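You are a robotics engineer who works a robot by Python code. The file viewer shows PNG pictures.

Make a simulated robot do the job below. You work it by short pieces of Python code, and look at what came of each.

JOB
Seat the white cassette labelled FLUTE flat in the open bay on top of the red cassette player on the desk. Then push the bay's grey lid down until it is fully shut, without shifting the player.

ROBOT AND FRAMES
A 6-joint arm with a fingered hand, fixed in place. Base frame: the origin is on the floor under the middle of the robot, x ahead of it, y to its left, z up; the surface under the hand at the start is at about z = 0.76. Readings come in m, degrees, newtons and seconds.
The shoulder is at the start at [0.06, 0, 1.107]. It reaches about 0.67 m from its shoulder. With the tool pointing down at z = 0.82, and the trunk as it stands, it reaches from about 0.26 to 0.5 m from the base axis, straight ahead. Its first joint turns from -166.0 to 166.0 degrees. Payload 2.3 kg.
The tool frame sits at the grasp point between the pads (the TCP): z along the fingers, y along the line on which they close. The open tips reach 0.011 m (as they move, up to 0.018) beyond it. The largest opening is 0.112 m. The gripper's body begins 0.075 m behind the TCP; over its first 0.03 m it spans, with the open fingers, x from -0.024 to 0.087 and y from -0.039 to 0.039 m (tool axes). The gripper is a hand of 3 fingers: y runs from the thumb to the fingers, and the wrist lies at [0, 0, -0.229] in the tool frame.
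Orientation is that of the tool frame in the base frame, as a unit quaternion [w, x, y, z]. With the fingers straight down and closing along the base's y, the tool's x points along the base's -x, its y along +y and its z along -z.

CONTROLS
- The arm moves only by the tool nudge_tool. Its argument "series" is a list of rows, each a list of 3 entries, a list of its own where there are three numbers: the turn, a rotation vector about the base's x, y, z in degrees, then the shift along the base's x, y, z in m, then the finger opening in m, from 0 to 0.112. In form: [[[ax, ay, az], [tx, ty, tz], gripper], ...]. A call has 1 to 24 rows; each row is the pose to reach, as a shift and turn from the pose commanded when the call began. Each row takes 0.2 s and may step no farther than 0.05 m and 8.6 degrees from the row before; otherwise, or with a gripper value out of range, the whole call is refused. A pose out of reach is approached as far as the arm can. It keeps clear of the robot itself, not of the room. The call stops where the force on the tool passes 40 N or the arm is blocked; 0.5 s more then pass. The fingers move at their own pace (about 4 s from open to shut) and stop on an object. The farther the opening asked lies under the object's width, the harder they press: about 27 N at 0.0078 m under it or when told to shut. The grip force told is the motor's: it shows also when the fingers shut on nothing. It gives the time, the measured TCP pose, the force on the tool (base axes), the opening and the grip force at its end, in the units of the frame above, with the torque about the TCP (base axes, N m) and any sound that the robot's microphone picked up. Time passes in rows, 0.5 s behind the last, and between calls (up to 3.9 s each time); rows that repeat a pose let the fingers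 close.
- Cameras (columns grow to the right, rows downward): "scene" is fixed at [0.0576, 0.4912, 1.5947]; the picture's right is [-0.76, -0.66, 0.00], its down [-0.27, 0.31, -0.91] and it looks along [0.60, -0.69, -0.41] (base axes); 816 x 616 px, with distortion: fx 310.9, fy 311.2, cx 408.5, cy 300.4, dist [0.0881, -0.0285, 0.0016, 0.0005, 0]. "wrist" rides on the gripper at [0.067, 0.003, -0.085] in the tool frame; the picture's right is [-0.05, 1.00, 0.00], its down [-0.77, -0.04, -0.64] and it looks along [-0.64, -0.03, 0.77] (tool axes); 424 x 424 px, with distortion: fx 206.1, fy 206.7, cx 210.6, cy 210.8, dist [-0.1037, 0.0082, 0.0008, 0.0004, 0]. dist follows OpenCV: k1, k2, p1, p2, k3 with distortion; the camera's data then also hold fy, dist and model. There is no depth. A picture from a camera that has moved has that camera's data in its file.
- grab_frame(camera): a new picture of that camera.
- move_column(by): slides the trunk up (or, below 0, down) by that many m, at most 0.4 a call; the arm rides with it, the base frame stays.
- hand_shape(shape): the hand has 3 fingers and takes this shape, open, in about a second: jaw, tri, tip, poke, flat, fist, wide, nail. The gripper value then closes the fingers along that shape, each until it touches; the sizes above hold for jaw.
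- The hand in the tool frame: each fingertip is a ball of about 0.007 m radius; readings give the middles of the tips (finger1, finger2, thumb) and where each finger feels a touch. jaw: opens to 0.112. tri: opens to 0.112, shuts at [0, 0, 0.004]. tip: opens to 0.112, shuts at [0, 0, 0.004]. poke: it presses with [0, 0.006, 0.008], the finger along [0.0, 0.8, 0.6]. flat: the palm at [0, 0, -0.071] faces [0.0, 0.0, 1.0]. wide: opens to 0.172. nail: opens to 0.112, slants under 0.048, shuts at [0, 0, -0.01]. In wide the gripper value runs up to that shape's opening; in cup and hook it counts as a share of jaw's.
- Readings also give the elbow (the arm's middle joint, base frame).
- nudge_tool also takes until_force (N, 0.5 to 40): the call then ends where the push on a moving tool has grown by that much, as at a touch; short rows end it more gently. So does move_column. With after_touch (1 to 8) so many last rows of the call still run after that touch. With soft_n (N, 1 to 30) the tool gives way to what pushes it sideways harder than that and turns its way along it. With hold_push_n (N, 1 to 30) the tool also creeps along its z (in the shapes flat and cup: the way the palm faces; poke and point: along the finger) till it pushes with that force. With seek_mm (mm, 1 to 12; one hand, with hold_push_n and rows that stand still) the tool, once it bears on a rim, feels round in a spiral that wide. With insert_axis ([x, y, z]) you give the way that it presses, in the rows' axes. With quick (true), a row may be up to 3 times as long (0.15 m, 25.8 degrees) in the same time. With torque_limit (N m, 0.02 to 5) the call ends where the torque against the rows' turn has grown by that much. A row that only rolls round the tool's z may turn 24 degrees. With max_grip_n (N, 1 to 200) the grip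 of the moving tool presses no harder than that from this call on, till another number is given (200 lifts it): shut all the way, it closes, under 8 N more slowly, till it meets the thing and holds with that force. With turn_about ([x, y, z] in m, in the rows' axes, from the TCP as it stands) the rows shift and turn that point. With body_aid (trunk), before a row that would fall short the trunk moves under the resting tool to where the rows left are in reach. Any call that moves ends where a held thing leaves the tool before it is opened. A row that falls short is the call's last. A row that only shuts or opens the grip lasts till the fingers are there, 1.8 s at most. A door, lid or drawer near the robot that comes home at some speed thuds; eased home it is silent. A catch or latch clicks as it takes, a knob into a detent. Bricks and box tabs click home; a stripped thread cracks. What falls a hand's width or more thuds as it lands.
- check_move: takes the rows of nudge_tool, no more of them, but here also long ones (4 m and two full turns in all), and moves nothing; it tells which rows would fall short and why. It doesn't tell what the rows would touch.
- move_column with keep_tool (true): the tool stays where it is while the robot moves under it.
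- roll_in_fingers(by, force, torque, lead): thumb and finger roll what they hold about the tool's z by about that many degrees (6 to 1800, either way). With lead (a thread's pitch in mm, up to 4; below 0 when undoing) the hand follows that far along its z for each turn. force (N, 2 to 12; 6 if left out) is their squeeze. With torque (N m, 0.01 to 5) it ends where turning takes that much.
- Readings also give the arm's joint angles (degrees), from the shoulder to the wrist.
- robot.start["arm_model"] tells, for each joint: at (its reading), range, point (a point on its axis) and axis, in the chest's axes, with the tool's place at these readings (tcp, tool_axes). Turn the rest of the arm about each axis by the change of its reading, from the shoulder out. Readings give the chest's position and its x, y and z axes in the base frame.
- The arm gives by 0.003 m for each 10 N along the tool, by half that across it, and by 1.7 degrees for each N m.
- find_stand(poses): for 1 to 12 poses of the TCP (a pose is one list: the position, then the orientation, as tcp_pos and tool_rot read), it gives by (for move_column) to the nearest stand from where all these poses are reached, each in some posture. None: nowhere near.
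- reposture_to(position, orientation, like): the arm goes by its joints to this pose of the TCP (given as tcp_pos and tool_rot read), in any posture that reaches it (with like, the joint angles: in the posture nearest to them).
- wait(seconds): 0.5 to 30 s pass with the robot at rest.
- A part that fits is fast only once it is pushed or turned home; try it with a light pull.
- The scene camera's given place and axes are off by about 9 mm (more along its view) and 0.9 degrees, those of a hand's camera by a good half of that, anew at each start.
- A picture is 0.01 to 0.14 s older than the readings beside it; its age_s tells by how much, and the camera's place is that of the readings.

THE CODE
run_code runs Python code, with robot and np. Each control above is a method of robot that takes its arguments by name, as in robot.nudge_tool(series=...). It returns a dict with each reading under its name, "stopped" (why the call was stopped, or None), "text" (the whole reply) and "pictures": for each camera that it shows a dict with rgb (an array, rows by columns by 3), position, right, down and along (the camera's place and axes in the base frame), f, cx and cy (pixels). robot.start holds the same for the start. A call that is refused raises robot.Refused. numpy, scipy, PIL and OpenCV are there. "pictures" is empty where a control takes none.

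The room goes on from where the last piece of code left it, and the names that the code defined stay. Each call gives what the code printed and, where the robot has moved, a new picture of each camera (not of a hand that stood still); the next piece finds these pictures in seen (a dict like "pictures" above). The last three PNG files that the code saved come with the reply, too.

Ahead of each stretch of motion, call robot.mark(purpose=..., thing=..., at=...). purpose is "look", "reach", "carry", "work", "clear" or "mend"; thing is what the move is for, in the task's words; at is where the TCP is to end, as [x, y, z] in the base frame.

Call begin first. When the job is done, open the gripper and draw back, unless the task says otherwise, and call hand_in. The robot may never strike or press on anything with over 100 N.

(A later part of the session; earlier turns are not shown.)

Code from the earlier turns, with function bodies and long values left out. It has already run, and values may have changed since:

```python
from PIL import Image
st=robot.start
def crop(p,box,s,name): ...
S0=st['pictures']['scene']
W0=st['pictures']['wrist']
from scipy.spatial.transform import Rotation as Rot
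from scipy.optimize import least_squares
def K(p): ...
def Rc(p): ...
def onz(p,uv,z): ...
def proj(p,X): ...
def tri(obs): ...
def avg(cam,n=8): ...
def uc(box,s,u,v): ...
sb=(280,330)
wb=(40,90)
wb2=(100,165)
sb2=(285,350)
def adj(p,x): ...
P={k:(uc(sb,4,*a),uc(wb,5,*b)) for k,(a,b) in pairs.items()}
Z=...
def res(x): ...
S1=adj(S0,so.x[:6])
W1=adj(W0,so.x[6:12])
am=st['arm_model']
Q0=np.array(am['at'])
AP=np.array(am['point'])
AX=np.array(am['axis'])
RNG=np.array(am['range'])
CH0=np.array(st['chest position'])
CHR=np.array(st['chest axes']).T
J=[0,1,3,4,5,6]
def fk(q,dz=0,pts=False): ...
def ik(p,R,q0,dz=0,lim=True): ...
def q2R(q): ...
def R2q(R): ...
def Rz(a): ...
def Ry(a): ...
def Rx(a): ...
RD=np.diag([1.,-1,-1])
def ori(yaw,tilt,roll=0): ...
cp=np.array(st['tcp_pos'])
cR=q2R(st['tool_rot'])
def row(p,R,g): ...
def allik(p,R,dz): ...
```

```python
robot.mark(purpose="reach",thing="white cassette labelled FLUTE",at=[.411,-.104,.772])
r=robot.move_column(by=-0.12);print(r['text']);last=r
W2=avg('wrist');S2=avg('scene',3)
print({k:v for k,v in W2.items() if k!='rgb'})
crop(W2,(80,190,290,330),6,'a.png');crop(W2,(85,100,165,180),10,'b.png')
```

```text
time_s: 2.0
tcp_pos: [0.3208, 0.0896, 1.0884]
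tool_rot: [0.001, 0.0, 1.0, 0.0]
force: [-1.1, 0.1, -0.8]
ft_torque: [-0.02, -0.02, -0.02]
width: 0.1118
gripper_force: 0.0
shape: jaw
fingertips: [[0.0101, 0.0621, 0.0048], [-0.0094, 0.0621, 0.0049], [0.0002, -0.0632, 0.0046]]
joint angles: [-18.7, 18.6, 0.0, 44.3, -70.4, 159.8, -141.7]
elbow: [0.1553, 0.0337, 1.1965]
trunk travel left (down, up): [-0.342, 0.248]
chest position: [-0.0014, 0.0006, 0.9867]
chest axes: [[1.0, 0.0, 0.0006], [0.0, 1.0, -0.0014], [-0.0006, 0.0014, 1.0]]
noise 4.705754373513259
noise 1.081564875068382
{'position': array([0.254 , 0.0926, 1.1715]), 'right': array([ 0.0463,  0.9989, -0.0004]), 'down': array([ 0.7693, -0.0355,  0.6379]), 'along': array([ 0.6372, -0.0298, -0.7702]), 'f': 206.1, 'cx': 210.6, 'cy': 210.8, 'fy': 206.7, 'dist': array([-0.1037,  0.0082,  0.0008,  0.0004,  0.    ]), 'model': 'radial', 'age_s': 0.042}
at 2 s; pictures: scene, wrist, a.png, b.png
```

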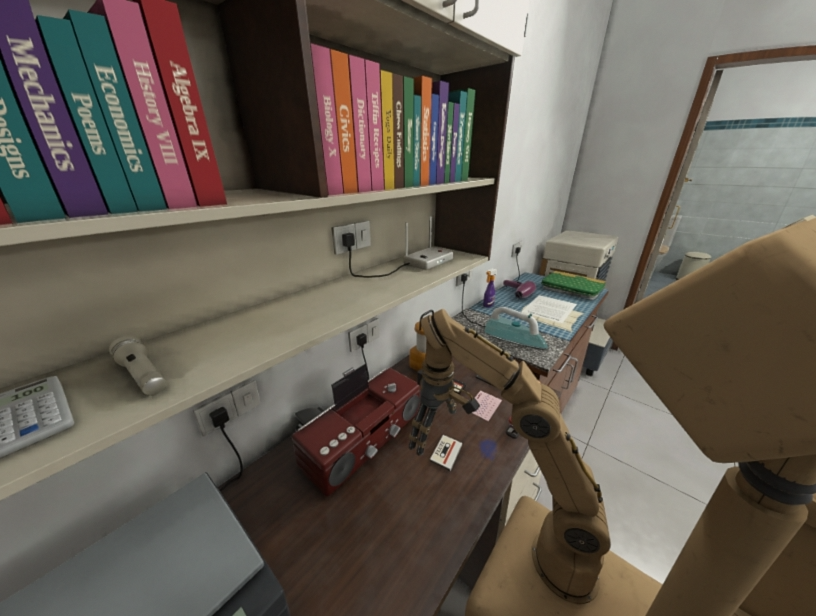

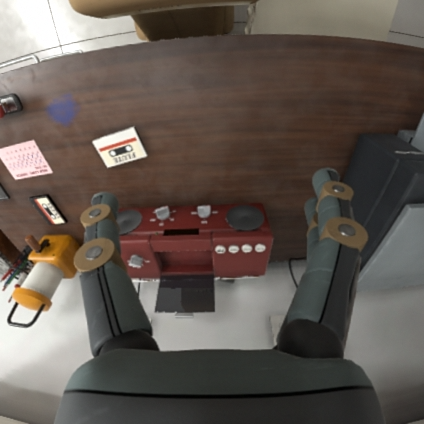

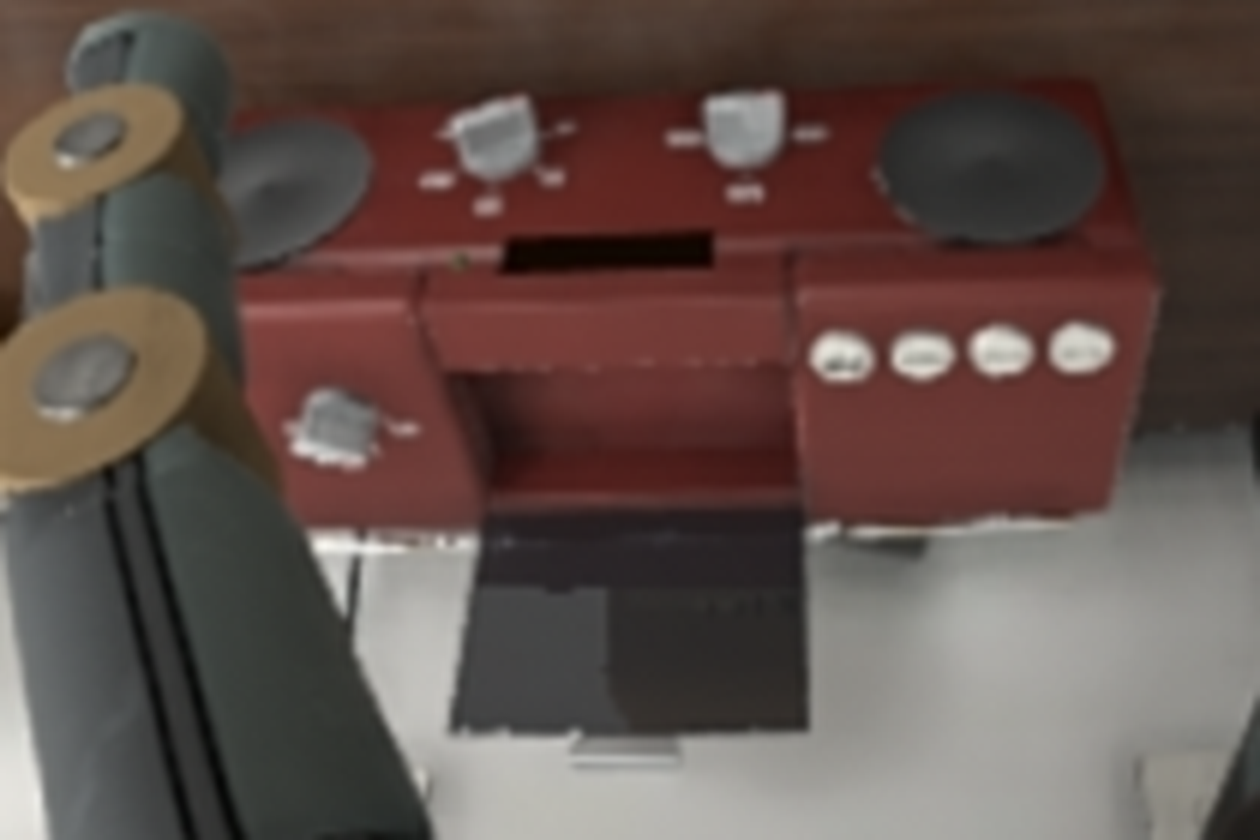

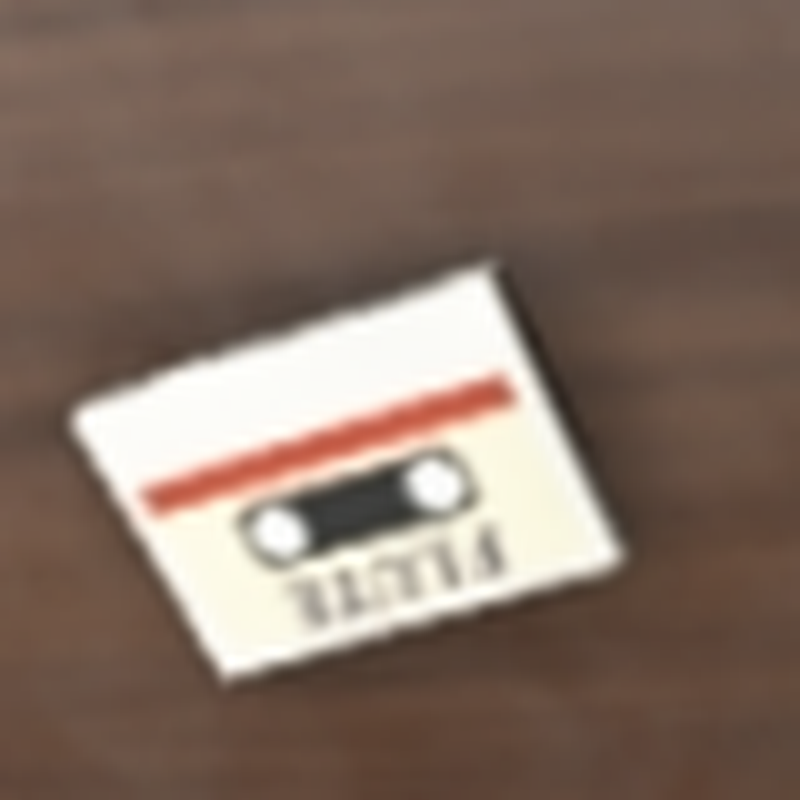

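```python
def adjc(p,x):
    q=dict(p);R0=Rc(p);R=R0@Rot.from_rotvec(x[:3]).as_matrix()
    q['right'],q['down'],q['along']=R.T;q['position']=np.array(p['position'])+R0@x[3:6];return q
V={'S':S0,'W0':W0,'W2':W2}
OBS=[]
for k in P:
    if k in('bay_fl','bay_fr','top_bl','top_br'):continue
    OBS+= [(k,'S',P[k][0],.6),(k,'W0',P[k][1],.6)]
b3=(80,190);b4=(85,100)
for k,uv in {'btn1':(1081,349),'btn4':(841,358),'lid_top_l':(809,729),'lid_top_r':(450,734),'spk_l':(992,166),'disp_bl':(712,232),'disp_br':(508,240),'tab_l':(679,764),'tab_r':(573,766),'lab1':(744,193),'lab2':(488,206)}.items(): OBS.append((k,'W2',uc(b3,6,*uv),.5))
for k,uv in {'disp_bl':(704,224),'disp_br':(503,234),'tab_l':(668,745),'tab_r':(564,748),'lab1':(733,191),'lab2':(482,206)}.items(): OBS.append((k,'W0',uc(wb2,7,*uv),.5))
for k,uv in {'disp_bl':(688,676),'disp_br':(835,550),'tab_l':(462,190),'tab_r':(540,142),'lab1':(667,741),'lab2':(853,572)}.items(): OBS.append((k,'S',uc(sb2,8,*uv),.5))
for k,uv in {'c_far_left':(630,563),'c_far_right':(223,686),'c_near_right':(66,422)}.items(): OBS.append((k,'W2',uc(b4,10,*uv),.6))
OBS+=[('hubL','W2',uc(b4,10,436,486),.3),('hubR','W2',uc(b4,10,279,534),.3),('hubL','W0',uc(wb,5,515,199),.3),('hubR','W0',uc(wb,5,450,218),.3),('hubL','S',uc(sb,4,650,500),.4),('hubR','S',uc(sb,4,671,461),.4)]
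Z['hubL']=Z['hubR']=.772
def BA(show=True):
    ks=sorted({o[0] for o in OBS});ix={k:i for i,k in enumerate(ks)}
    byv={v:[o for o in OBS if o[1]==v] for v in V}
    def res(x):
        X=x[14:].reshape(-1,3);r=[x[:3]/.009,x[3:6]/.006,x[6:9]/.005,x[9:12]/.003,[x[12]/.005,x[13]/.003]]
        for v,os_ in byv.items():
            if not os_: continue
            c=adjc(V[v],x[:6] if v[0]=='S' else x[6:12])
            r.append(((proj(c,X[[ix[o[0]] for o in os_]])-np.array([o[2] for o in os_]))/np.array([o[3] for o in os_])[:,None]).ravel())
        r.append([(X[ix[k],2]-Z[k]-x[12]-(x[13] if Z[k]>.765 else 0))/.0005 for k in Z])
        return np.concatenate(r)
    x0=np.r_[np.zeros(14),np.array([tri([(V[o[1]],o[2]) for o in OBS if o[0]==k])[0] for k in ks]).ravel()]
    so=least_squares(res,x0,loss='soft_l1',x_scale=.01);X=dict(zip(ks,so.x[14:].reshape(-1,3)))
    print(so.cost,so.x[:14])
    if show:
        for k in ks:print(k,X[k])
    return so.x[:6],so.x[6:12],X
Sx,Wx,X=BA()
w=adjc(W2,Wx);s=adjc(S0,Sx);w0=adjc(W0,Wx)
for z in (.872,.876,.88):
    print(z,'W2 bay front L,R, back L,R',[onz(w,uc(b3,6,*q),z)[:2] for q in [(792,360),(442,372),(803,500),(485,505)]])
    print(z,'W0',[onz(w0,uc(wb2,7,*q),z)[:2] for q in [(780,350),(440,361),(790,508),(472,517)]])
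    print(z,'S',[onz(s,uc(sb2,8,*q),z)[:2] for q in [(562,600),(815,403),(410,495),(668,310)]])
for z in (.85,.855,.86):
    print(z,'floor back',onz(w,uc(b3,6,640,455),z),onz(w0,uc(wb2,7,640,472),z),onz(s,uc(sb2,8,560,440),z))
```

```text
6.262262626909655 [-0.0089  0.0037 -0.0053  0.0032  0.003  -0.0012 -0.0019 -0.0047 -0.0022
  0.0001  0.0012  0.0001 -0.0004 -0.0011]
blue [ 0.3247 -0.2093  0.7596]
btn1 [0.6082 0.1823 0.879 ]
btn4 [0.6099 0.0944 0.8783]
c_far_left [ 0.4326 -0.0519  0.7705]
c_far_right [ 0.4538 -0.1502  0.7705]
c_near_left [ 0.3704 -0.0657  0.7705]
c_near_right [ 0.3921 -0.1637  0.7705]
disp_bl [0.5772 0.0482 0.8442]
disp_br [ 0.5777 -0.0293  0.8447]
hubL [ 0.4127 -0.0884  0.7704]
hubR [ 0.4202 -0.1256  0.7705]
lab1 [0.5778 0.0593 0.8221]
lab2 [ 0.5796 -0.0413  0.8231]
lid_top_l [0.7069 0.0782 0.9728]
lid_top_r [ 0.706  -0.0552  0.9746]
pinkA [ 0.4698 -0.4281  0.7596]
pinkB [ 0.4611 -0.3016  0.7596]
pinkC [ 0.3761 -0.3086  0.7596]
plug_r [ 0.8336 -0.1492  0.9691]
spk_l [0.5787 0.1562 0.8095]
tab_l [0.7171 0.0298 0.9808]
tab_r [ 0.7183 -0.0098  0.9808]
0.872 W2 bay front L,R, back L,R [array([0.6174, 0.076 ]), array([ 0.6202, -0.0587]), array([0.71  , 0.0765]), array([ 0.7102, -0.0612])]
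0.872 W0 [array([0.618 , 0.0763]), array([ 0.6177, -0.0567]), array([0.7065, 0.0764]), array([ 0.7066, -0.0606])]
0.872 S [array([0.6186, 0.0712]), array([ 0.6188, -0.0604]), array([0.7024, 0.076 ]), array([ 0.7045, -0.0586])]
0.876 W2 bay front L,R, back L,R [array([0.6126, 0.0762]), array([ 0.6153, -0.0567]), array([0.7039, 0.0767]), array([ 0.7041, -0.0591])]
0.876 W0 [array([0.6145, 0.0765]), array([ 0.6143, -0.0553]), array([0.7022, 0.0766]), array([ 0.7023, -0.0592])]
0.876 S [array([0.6154, 0.0736]), array([ 0.6156, -0.0573]), array([0.6988, 0.0783]), array([ 0.7009, -0.0556])]
0.88 W2 bay front L,R, back L,R [array([0.6078, 0.0764]), array([ 0.6104, -0.0547]), array([0.6979, 0.0769]), array([ 0.6981, -0.0571])]
0.88 W0 [array([0.6111, 0.0767]), array([ 0.6108, -0.0538]), array([0.6979, 0.0768]), array([ 0.698 , -0.0577])]
0.88 S [array([0.6123, 0.0759]), array([ 0.6125, -0.0543]), array([0.6952, 0.0806]), array([ 0.6973, -0.0525])]
0.85 floor back [0.7061 0.0051 0.85  ] [0.7043 0.0109 0.85  ] [0.7001 0.0056 0.85  ]
0.855 floor back [0.6991 0.0065 0.855 ] [0.6993 0.0118 0.855 ] [0.6957 0.0089 0.855 ]
0.86 floor back [0.6921 0.0078 0.86  ] [0.6942 0.0127 0.86  ] [0.6914 0.0122 0.86  ]
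at 2 s; pictures: none, as the robot has not moved
```

```python
from scipy.spatial.transform import Slerp
DZ=-.12
cp=np.array(last['tcp_pos']);cR=q2R(last['tool_rot'])
C=np.mean([X[k] for k in ['c_far_left','c_far_right','c_near_left','c_near_right']],0);print(C)
TILT=46;ROLL=-4.9
Rg=ori(12.3,TILT,ROLL)
GP=np.array([-.0046,-.0005,.006])   # pinch line's middle in tool frame
pg=np.array([C[0],C[1],.7685])-Rg@GP;print(pg)
ppre=pg+[-.005,0,.065]
def sim(path,q,dz=None,pr=True):
    dz=DZ if dz is None else dz
    out=[]
    for p,R in path:
        q,e=ik(p,R,q,dz);out.append(q)
        if pr: print(np.round(p,3),np.round(q).astype(int),round(e,2),np.round(fk(q,dz,True)[2][4],3))
    return out
sl=Slerp([0,1],Rot.from_matrix([cR,Rg]));print(np.degrees(Rot.from_matrix(Rg@cR.T).magnitude()))
N=24;v=np.r_[.4,.75,np.ones(N-4),.75,.4];ss=np.cumsum(v)/v.sum();ss[-1]=1
path=[(cp+(ppre-cp)*u,sl(u).as_matrix()) for u in ss]
qs=sim(path,np.array(last['joint angles']))
print(robot.check_move(series=[row(p,R,.112) for p,R in path])['text'])
```

```text
[ 0.4122 -0.1079  0.7705]
[ 0.4112 -0.1082  0.776 ]
164.17938621121698
[0.322 0.086 1.084] [ -17   17    0   48  -63  153 -134] 0.0 [0.322 0.081 1.313]
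[0.325 0.079 1.076] [ -14   14    0   55  -52  142 -123] 0.0 [0.325 0.066 1.304]
[0.329 0.071 1.065] [ -10   12    0   62  -42  132 -113] 0.0 [0.327 0.046 1.292]
[0.333 0.062 1.053] [  -5   10    0   68  -34  124 -105] 0.0 [0.328 0.026 1.279]
[0.337 0.053 1.042] [ -1   8   0  74 -27 117 -98] 0.0 [0.328 0.006 1.266]
[0.341 0.044 1.031] [  3   7   0  80 -21 110 -93] 0.0 [ 0.326 -0.012  1.253]
[0.344 0.035 1.02 ] [  7   6   0  85 -16 104 -88] 0.0 [ 0.324 -0.03   1.238]
[0.348 0.026 1.009] [ 11   5   0  89 -10  99 -84] 0.0 [ 0.32  -0.047  1.224]
[0.352 0.017 0.998] [ 14   5   0  94  -5  93 -80] 0.0 [ 0.315 -0.063  1.209]
[0.356 0.008 0.987] [ 17   5   0  98   0  88 -77] 0.0 [ 0.31  -0.078  1.194]
[ 0.36  -0.     0.976] [ 21   5   0 102   5  83 -74] 0.0 [ 0.304 -0.091  1.178]
[ 0.363 -0.009  0.965] [ 24   5   0 106  10  78 -71] 0.0 [ 0.298 -0.103  1.163]
[ 0.367 -0.018  0.954] [ 26   6   0 110  16  73 -69] 0.0 [ 0.291 -0.113  1.147]
[ 0.371 -0.027  0.943] [ 29   7   0 113  21  69 -67] 0.0 [ 0.284 -0.122  1.132]
[ 0.375 -0.036  0.931] [ 31   8   0 116  27  64 -65] 0.0 [ 0.277 -0.13   1.116]
[ 0.379 -0.045  0.92 ] [ 33   9   0 119  33  60 -64] 0.0 [ 0.271 -0.136  1.1  ]
[ 0.383 -0.054  0.909] [ 35  11   0 122  40  56 -63] 0.0 [ 0.265 -0.14   1.085]
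[ 0.386 -0.063  0.898] [ 36  12   0 124  47  52 -63] 0.0 [ 0.259 -0.144  1.07 ]
[ 0.39  -0.071  0.887] [ 37  14   0 126  55  49 -64] 0.0 [ 0.255 -0.146  1.056]
[ 0.394 -0.08   0.876] [ 38  16   0 128  64  46 -65] 0.0 [ 0.251 -0.146  1.041]
[ 0.398 -0.089  0.865] [ 38  19   0 130  73  43 -67] 0.0 [ 0.248 -0.146  1.028]
[ 0.402 -0.098  0.854] [ 38  21   0 131  83  42 -70] 0.0 [ 0.246 -0.145  1.015]
[ 0.405 -0.105  0.845] [ 38  23   0 132  90  41 -72] 0.0 [ 0.245 -0.144  1.005]
[ 0.406 -0.108  0.841] [ 38  24   0 132  94  40 -73] 0.0 [ 0.245 -0.143  1.   ]
every row is in reach
fingertips at the last pose, as now bent (base frame): [[0.434, -0.165, 0.848], [0.421, -0.17, 0.834], [0.393, -0.047, 0.834]]
at 2 s; pictures: scene, wrist
```

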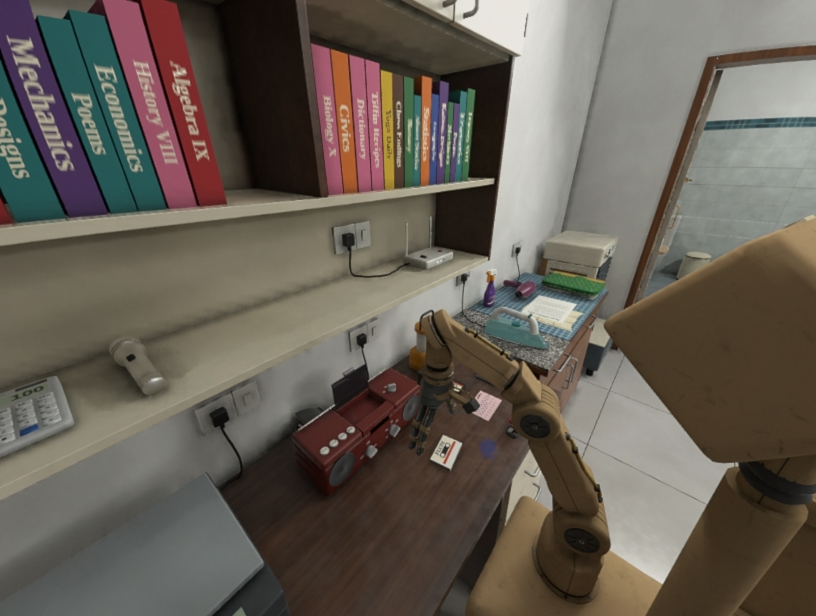

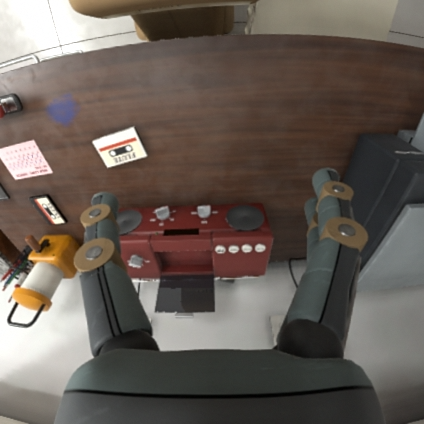

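```python
Rp=ori(0,TILT,ROLL);pp=np.array([.656,.0105,.8635])-Rp@GP;print(pp)
chain=[path[11],path[-1],(pg,Rg),(pg+[0,0,.05],Rg),(np.array([.43,-.1,.9]),ori(11,TILT,ROLL)),(np.array([.49,-.07,.935]),ori(8,TILT,ROLL)),(np.array([.57,-.025,.935]),ori(3,TILT,ROLL)),(pp+[-.01,0,.045],Rp),(pp,Rp)]
sim(chain,qs[10])
t=robot.check_move(series=[row(p,R,.112) for p,R in chain])['text'];print(t)
def go(path,g,**kw):
    global cp,cR,last
    gs=g if hasattr(g,'__len__') else [g]*len(path)
    r=robot.nudge_tool(series=[row(p,R,gg) for (p,R),gg in zip(path,gs)],**kw);last=r
    print(r['text'])
    if r['stopped'] is None: cp,cR=np.array(path[-1][0],float),path[-1][1]
    else: cp,cR=np.array(r['tcp_pos']),q2R(r['tool_rot'])
    print('cmd',cp,'err',np.array(r['tcp_pos'])-cp,np.degrees(Rot.from_matrix(q2R(r['tool_rot'])@cR.T).as_rotvec()))
    print('tips',tips(r))
    return r
def tips(r): return np.array(r['fingertips'])@q2R(r['tool_rot']).T+r['tcp_pos']
if t.startswith('every'):
    r=go(path,.112)
    W3=avg('wrist');S3=avg('scene',3);R3=r
    crop(W3,(0,0,424,424),3,'a.png');crop(S3,(390,360,540,510),7,'b.png')
```

```text
[0.6549 0.0104 0.871 ]
[ 0.363 -0.009  0.965] [ 24   5   0 106  10  78 -71] 0.0 [ 0.298 -0.103  1.163]
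[ 0.406 -0.108  0.841] [ 38  24   0 132  94  40 -73] 0.0 [ 0.245 -0.143  1.   ]
[ 0.411 -0.108  0.776] [ 37  41   0 129 110  47 -96] 0.0 [ 0.25  -0.143  0.935]
[ 0.411 -0.108  0.826] [ 37  29   0 131  99  41 -78] 0.0 [ 0.25  -0.143  0.985]
[ 0.43 -0.1   0.9 ] [ 33  14   0 125  75  35 -40] 0.0 [ 0.268 -0.131  1.059]
[ 0.49  -0.07   0.935] [ 19  17   0 110  56  25  -1] 0.0 [ 0.327 -0.093  1.094]
[ 0.57  -0.025  0.935] [ 6 31  0 86 16 21 54] 0.0 [ 0.406 -0.034  1.094]
[0.645 0.01  0.916] [ -1  56   0  46 -11  37  78] 0.0 [0.48  0.01  1.075]
[0.655 0.01  0.871] [ -1  64   0  43 -10  32  80] 0.0 [0.49 0.01 1.03]
every row is in reach
fingertips at the last pose, as now bent (base frame): [[0.67, -0.051, 0.878], [0.656, -0.052, 0.864], [0.655, 0.073, 0.864]]
time_s: 7.3
tcp_pos: [0.4072, -0.1087, 0.8408]
tool_rot: [-0.022, 0.91, 0.138, 0.39]
force: [0.4, 0.4, -0.2]
ft_torque: [-0.02, 0.0, -0.04]
width: 0.1118
gripper_force: 0.1
shape: jaw
fingertips: [[0.0101, 0.0621, 0.0048], [-0.0094, 0.0621, 0.0049], [0.0, -0.0641, 0.004]]
joint angles: [37.5, 25.0, 0.0, 131.7, 95.4, 40.2, -73.7]
elbow: [0.1581, -0.0737, 1.1811]
joints allow a turn about the tool's z of: [240.0, -100.0]
trunk travel left (down, up): [-0.342, 0.248]
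chest position: [-0.0, 0.0003, 0.985]
chest axes: [[1.0, 0.0, 0.0006], [0.0, 1.0, -0.0006], [-0.0006, 0.0006, 1.0]]
cmd [ 0.4062 -0.1082  0.841 ] err [ 0.001  -0.0005 -0.0002] [-0.3493 -0.0674 -0.1047]
tips [[ 0.4339 -0.1653  0.8489]
 [ 0.4211 -0.1699  0.8349]
 [ 0.3928 -0.0465  0.8337]]
noise 1.4430000269921017
noise 1.0803757436199786
at 7 s; pictures: scene, wrist, a.png, b.png
```

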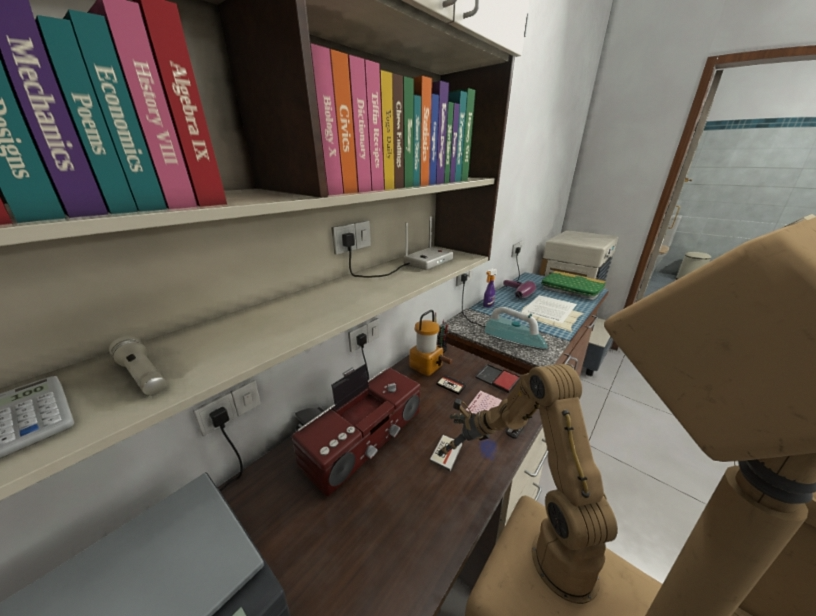

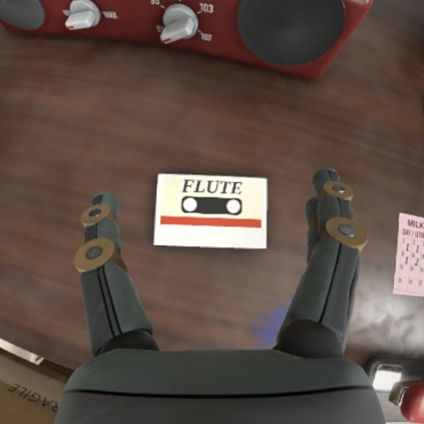

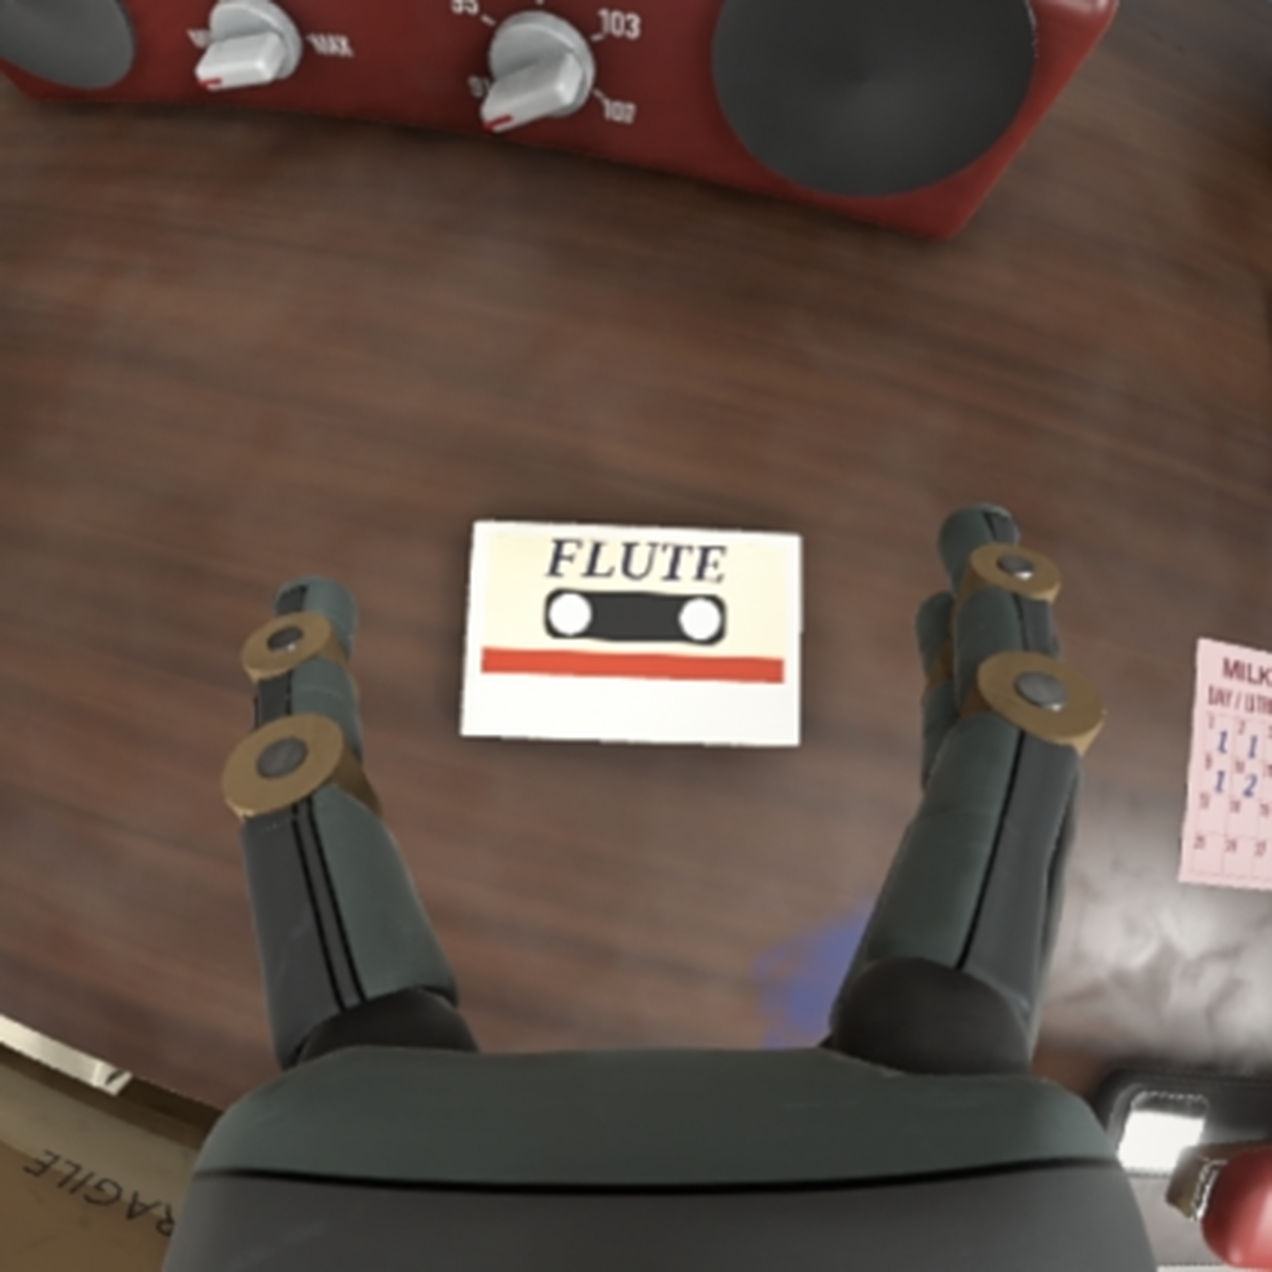

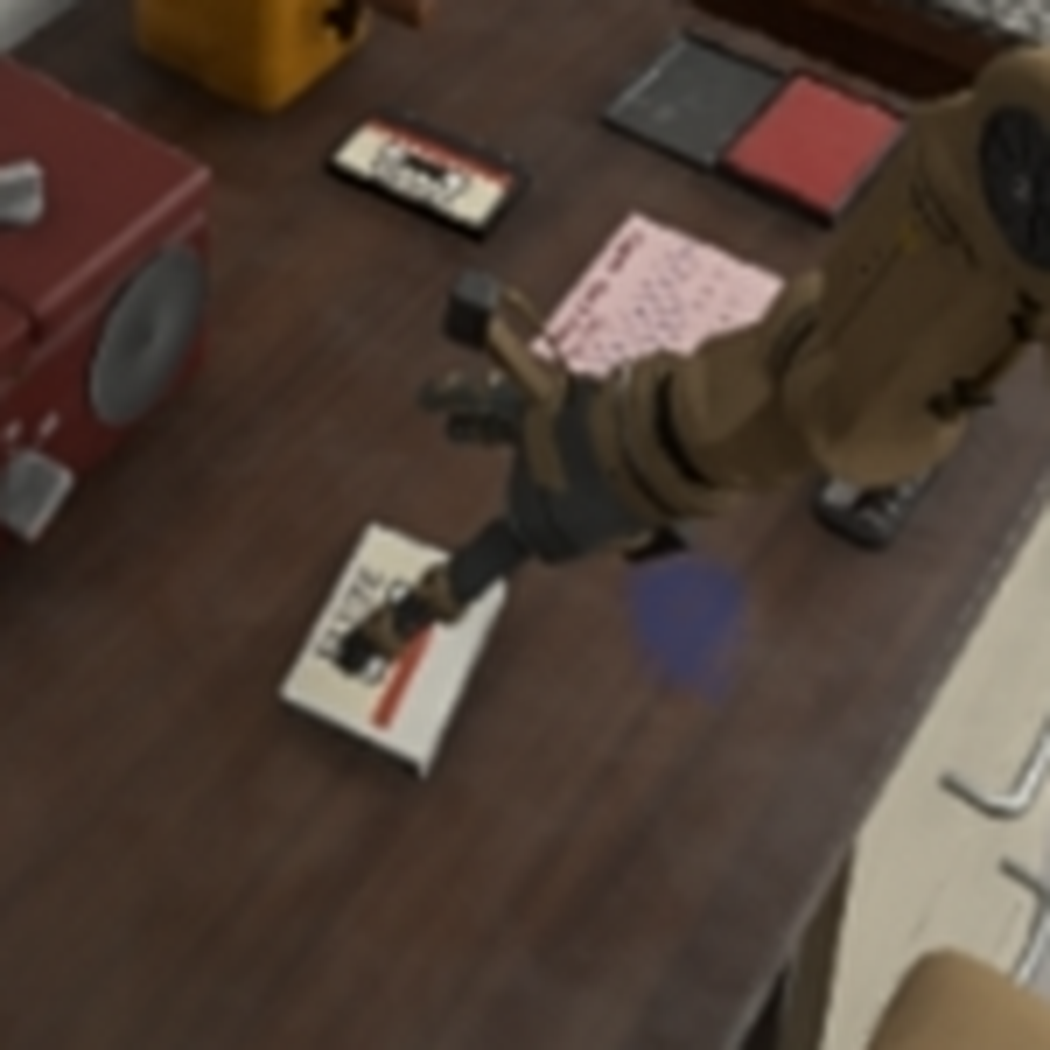

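```python
V['W3']=W3
for k,uv in {'c_far_left':(475,521),'c_far_right':(802,535),'c_near_right':(799,745),'c_near_left':(461,735),'hubL':(569.5,613),'hubR':(701,619),'pinkB':(1200,639),'pinkC':(1180,880)}.items(): OBS.append((k,'W3',uc((0,0),3,*uv),.4))
Sx,Wx,X=BA()
w=adjc(W3,Wx)
cs=np.array([X[k] for k in ['c_far_left','c_far_right','c_near_right','c_near_left']])
print(cs.mean(0),np.linalg.norm(cs-np.roll(cs,1,0),axis=1))
for ww in (W3,w):
  for z in (.768,.77,.772):
    cs=np.array([onz(ww,uc((0,0),3,*q),z) for q in [(475,521),(802,535),(799,745),(461,735)]]);d=cs[0]+cs[3]-cs[1]-cs[2]
    print(z,cs.mean(0),np.linalg.norm(cs-np.roll(cs,1,0),axis=1),np.degrees(np.arctan2(-d[0],d[1])))
from PIL import ImageDraw
def over(p,box,s,name,balls=(),lines=(),rad=.0068):
    im=Image.fromarray(p['rgb']).crop(box);im=im.resize((int(im.width*s),int(im.height*s)),Image.LANCZOS);d=ImageDraw.Draw(im)
    T=lambda uv:[((u-box[0]+.5)*s-.5,(v-box[1]+.5)*s-.5) for u,v in uv]
    for c in balls:
        n=c-p['position'];n/=np.linalg.norm(n);a=np.cross(n,[1,0,0.3]);a/=np.linalg.norm(a);b=np.cross(n,a)
        d.line(T(proj(p,np.array([c+rad*(a*np.cos(t)+b*np.sin(t)) for t in np.linspace(0,6.29,30)]))),fill=(255,255,0))
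    for L in lines:
        L=np.array(L);pts=np.concatenate([np.linspace(L[i],L[i+1],12) for i in range(len(L)-1)])
        d.line(T(proj(p,pts)),fill=(0,255,0))
    im.save(name)
over(w,(60,140,380,290),4.5,'a.png',tips(R3));over(adjc(S3,Sx),(415,400,495,480),12,'b.png',tips(R3))
Rt=q2R(R3['tool_rot']);print(Rt.T@(W3['position']-R3['tcp_pos']),Rt.T@Rc(W3))
```

```text
9.374865890422411 [-0.0084  0.0052 -0.0041  0.0035  0.0034 -0.0027 -0.0026 -0.0063 -0.0021
  0.0003 -0.     -0.001  -0.0033 -0.0015]
blue [ 0.3237 -0.2116  0.7567]
btn1 [0.6074 0.1819 0.8788]
btn4 [0.6089 0.0939 0.8781]
c_far_left [ 0.4327 -0.0548  0.7671]
c_far_right [ 0.4532 -0.1525  0.7673]
c_near_left [ 0.3702 -0.0681  0.7672]
c_near_right [ 0.3912 -0.165   0.7673]
disp_bl [0.5763 0.0476 0.8439]
disp_br [ 0.5768 -0.03    0.8444]
hubL [ 0.4124 -0.09    0.7673]
hubR [ 0.4202 -0.1281  0.7672]
lab1 [0.577  0.0586 0.8217]
lab2 [ 0.5788 -0.0422  0.8228]
lid_top_l [0.7057 0.0777 0.973 ]
lid_top_r [ 0.7045 -0.0557  0.975 ]
pinkA [ 0.4693 -0.4321  0.7567]
pinkB [ 0.4599 -0.3054  0.7567]
pinkC [ 0.3759 -0.3121  0.7566]
plug_r [ 0.8317 -0.1498  0.9699]
spk_l [0.578  0.1557 0.8091]
tab_l [0.7158 0.0293 0.9812]
tab_r [ 0.7169 -0.0104  0.9812]
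[ 0.4118 -0.1101  0.7672] [0.0639 0.0998 0.0633 0.0992]
0.768 [ 0.4124 -0.1109  0.768 ] [0.0631 0.0988 0.0628 0.0981] 11.931720859774936
0.77 [ 0.4121 -0.1109  0.77  ] [0.0624 0.0977 0.0621 0.097 ] 11.931720859774934
0.772 [ 0.4119 -0.1109  0.772 ] [0.0617 0.0966 0.0614 0.0959] 11.93172085977493
0.768 [ 0.4117 -0.1101  0.768 ] [0.0635 0.0992 0.063  0.0986] 12.048365631817182
0.77 [ 0.4115 -0.1101  0.77  ] [0.0628 0.0981 0.0623 0.0975] 12.048365631817209
0.772 [ 0.4112 -0.1101  0.772 ] [0.0621 0.097  0.0616 0.0964] 12.048365631817221
[ 0.0654  0.0033 -0.086 ] [[-0.0467 -0.7707 -0.6354]
 [ 0.999  -0.0351 -0.0309]
 [ 0.0014 -0.6362  0.7715]]
at 7 s; pictures: a.png, b.png
```

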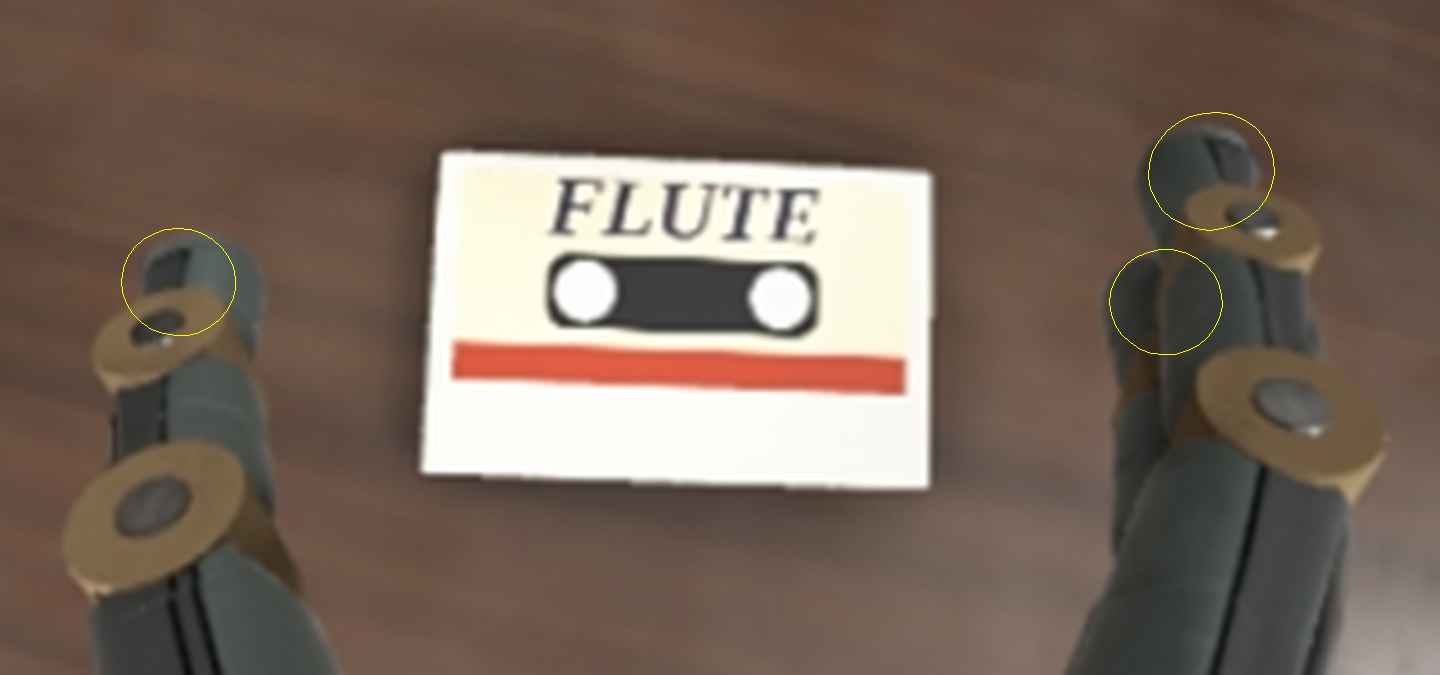

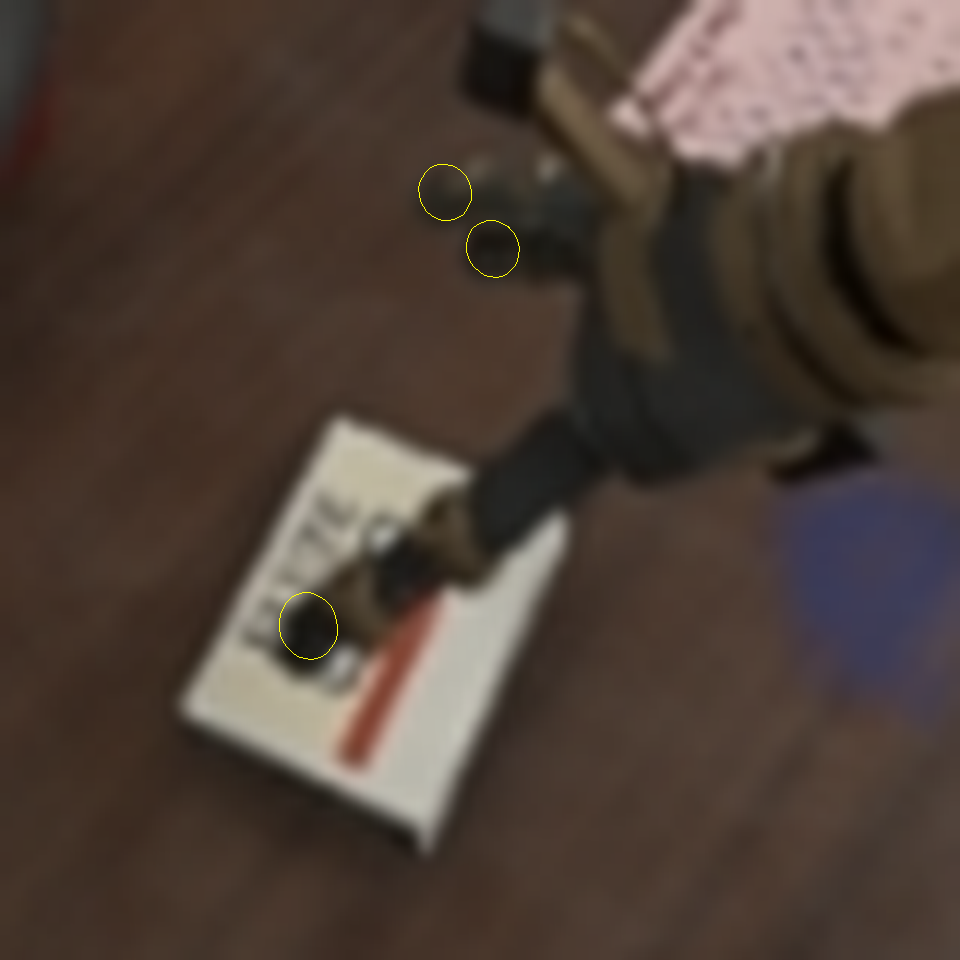

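```python
TIPOBS=[(tips(R3)[0],uc((60,140),4.5,1198,184)),(tips(R3)[1],uc((60,140),4.5,1159,307)),(tips(R3)[2],uc((60,140),4.5,203,287))]
def BA(show=True):
    ks=sorted({o[0] for o in OBS});ix={k:i for i,k in enumerate(ks)}
    byv={v:[o for o in OBS if o[1]==v] for v in V}
    def res(x):
        X=x[14:].reshape(-1,3);r=[x[:3]/.009,x[3:6]/.006,x[6:9]/.005,x[9:12]/.003,[x[12]/.005,x[13]/.003]]
        for v,os_ in byv.items():
            if not os_: continue
            c=adjc(V[v],x[:6] if v[0]=='S' else x[6:12])
            r.append(((proj(c,X[[ix[o[0]] for o in os_]])-np.array([o[2] for o in os_]))/np.array([o[3] for o in os_])[:,None]).ravel())
        r.append([(X[ix[k],2]-Z[k]-x[12]-(x[13] if Z[k]>.765 else 0))/.0005 for k in Z])
        r.append((proj(adjc(W3,x[6:12]),np.array([t[0] for t in TIPOBS]))-np.array([t[1] for t in TIPOBS])).ravel()/1.5)
        return np.concatenate(r)
    x0=np.r_[np.zeros(14),np.array([tri([(V[o[1]],o[2]) for o in OBS if o[0]==k])[0] for k in ks]).ravel()]
    so=least_squares(res,x0,loss='soft_l1',x_scale=.01);X=dict(zip(ks,so.x[14:].reshape(-1,3)))
    print(so.cost,so.x[:14])
    if show:
        for k in ks:print(k,X[k])
    return so.x[:6],so.x[6:12],X
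Sx,Wx,X=BA(False)
cs=np.array([X[k] for k in ['c_far_left','c_far_right','c_near_right','c_near_left']]);C=cs.mean(0)
print(C,np.linalg.norm(cs-np.roll(cs,1,0),axis=1))
assert abs(C[0]-.412)<.003 and abs(C[1]+.11)<.002
GP=np.array([-.0047,-.0008,.0047])
Rg=Rx(.35)@ori(12.0,TILT,ROLL)
pg=np.array([C[0],C[1],.767])-Rg@GP-np.array([.0007,-.0003,0])
p1=pg+[0,0,.012]
p0=cp.copy()
r=go([(p0+(p1-p0)*u,Rg) for u in (.2,.5,.8,1)],.112)
W4=avg('wrist',4);crop(W4,(60,140,380,290),4.5,'a.png')
w=adjc(W4,Wx);over(w,(60,130,380,290),4.5,'a.png',tips(r),[list(cs)+[cs[0]]])
```

```text
11.884927275181102 [-0.0067  0.0034 -0.0056  0.0047  0.003  -0.0047 -0.0055 -0.004  -0.0051
 -0.0004 -0.0006 -0.0039 -0.     -0.0016]
[ 0.4114 -0.1098  0.7703] [0.0637 0.0996 0.0632 0.0991]
time_s: 8.5
tcp_pos: [0.4104, -0.1104, 0.786]
tool_rot: [-0.026, 0.91, 0.133, 0.392]
force: [0.4, -0.7, 0.2]
ft_torque: [-0.02, -0.04, 0.01]
width: 0.1118
gripper_force: 0.1
shape: jaw
fingertips: [[0.0101, 0.0621, 0.0048], [-0.0094, 0.0621, 0.0049], [0.0, -0.0641, 0.004]]
joint angles: [37.4, 39.3, 0.0, 129.1, 108.2, 46.0, -92.5]
elbow: [0.1952, -0.1014, 1.143]
joints allow a turn about the tool's z of: [260.0, -80.0]
trunk travel left (down, up): [-0.342, 0.248]
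chest position: [0.0001, 0.0003, 0.985]
chest axes: [[1.0, 0.0, 0.0005], [0.0, 1.0, -0.0006], [-0.0005, 0.0006, 1.0]]
cmd [ 0.4107 -0.11    0.7857] err [-0.0003 -0.0004  0.0003] [-0.0277 -0.1988 -0.1538]
tips [[ 0.4367 -0.1673  0.7935]
 [ 0.424  -0.1716  0.7794]
 [ 0.3964 -0.048   0.7796]]
noise 3.8638008549939378
at 9 s; pictures: scene, wrist, a.png
```

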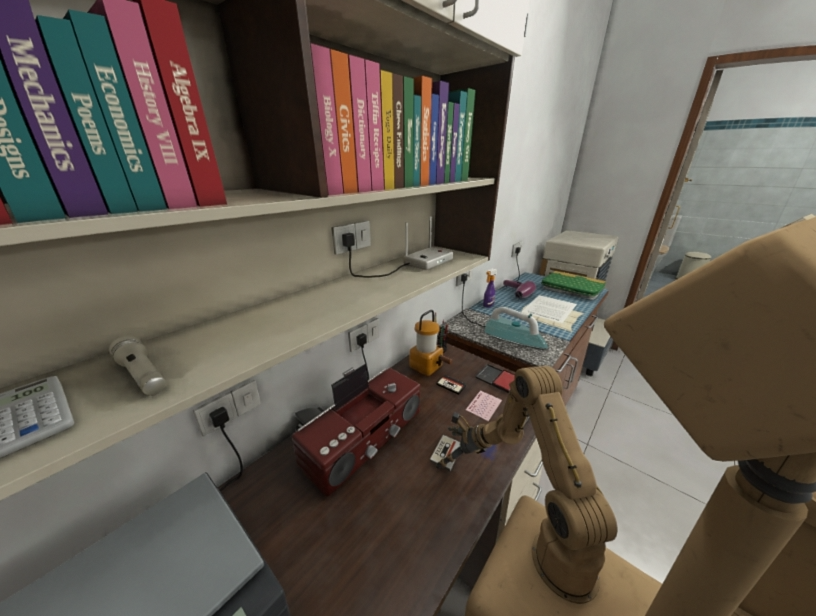

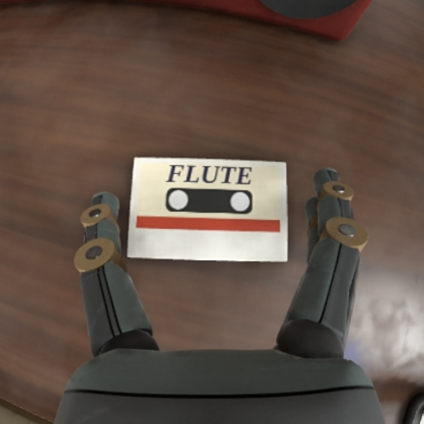

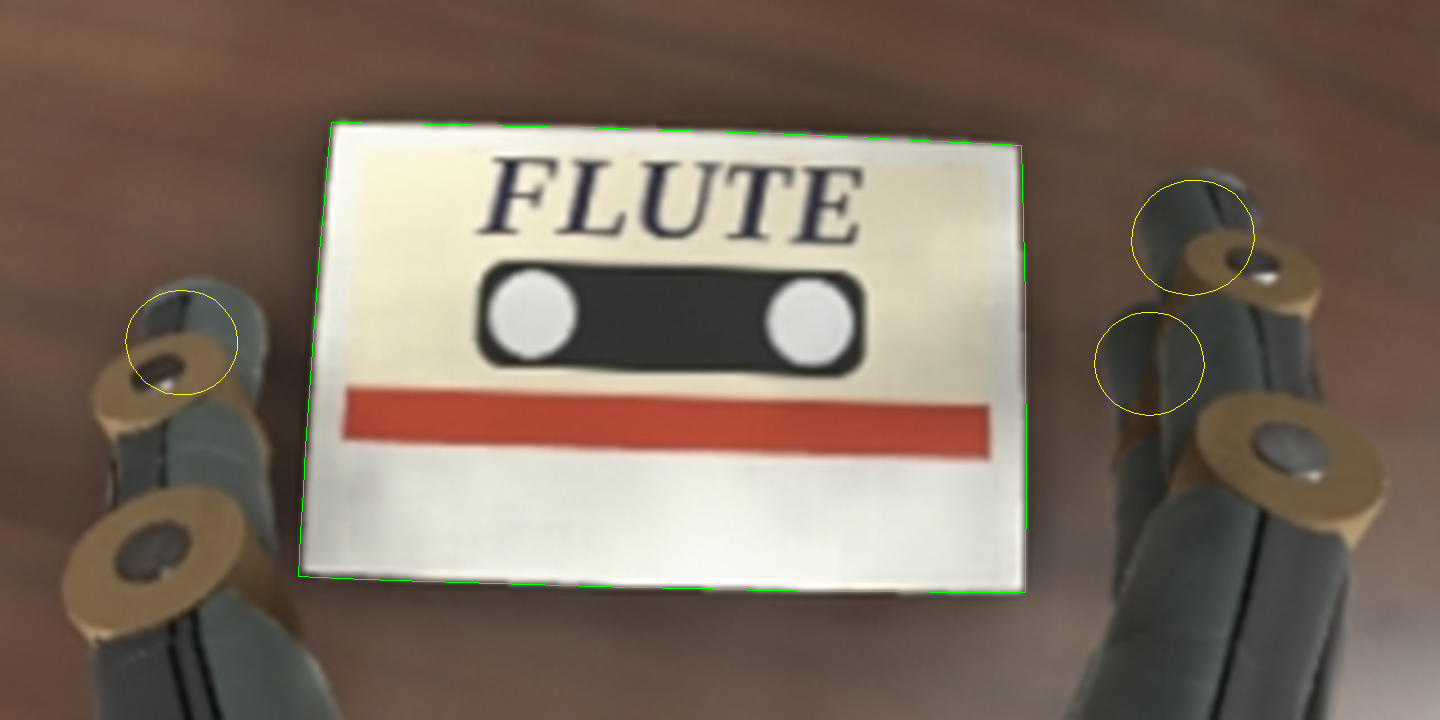

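```python
p0=cp.copy()+[.0005,.0006,0]
r=go([(p0-[0,0,d],Rg) for d in (.004,.008,.010,.0115,.013,.0145,.016,.017)],.112,until_force=2.5)
W5=avg('wrist',4)
w=adjc(W5,Wx);over(w,(60,130,380,290),4.5,'a.png',tips(r),[list(cs)+[cs[0]]])
```

```text
time_s: 10.4
tcp_pos: [0.4119, -0.1101, 0.7748]
tool_rot: [-0.026, 0.91, 0.132, 0.392]
force: [-0.4, 0.3, 0.2]
ft_torque: [-0.04, 0.0, 0.0]
width: 0.1118
gripper_force: 0.2
shape: jaw
fingertips: [[0.0101, 0.0621, 0.0048], [-0.0094, 0.0621, 0.0049], [0.0008, -0.0634, 0.0028]]
joint angles: [37.0, 42.4, 0.0, 128.3, 110.7, 47.3, -96.0]
elbow: [0.1983, -0.1053, 1.1342]
joints allow a turn about the tool's z of: [270.0, -70.0]
trunk travel left (down, up): [-0.341, 0.249]
chest position: [0.0001, 0.0003, 0.985]
chest axes: [[1.0, 0.0, 0.0005], [0.0, 1.0, -0.0006], [-0.0005, 0.0006, 1.0]]
stopped in row 7: the force on the tool changed by as much as was asked; the commanded pose now lies on the row's line, as far along as the tool got
cmd [ 0.4119 -0.1101  0.7748] err [0. 0. 0.] [0. 0. 0.]
tips [[ 0.4381 -0.167   0.7822]
 [ 0.4254 -0.1713  0.7681]
 [ 0.3979 -0.0484  0.7699]]
noise 2.2385598716534223
at 10 s; pictures: scene, wrist, a.png
```

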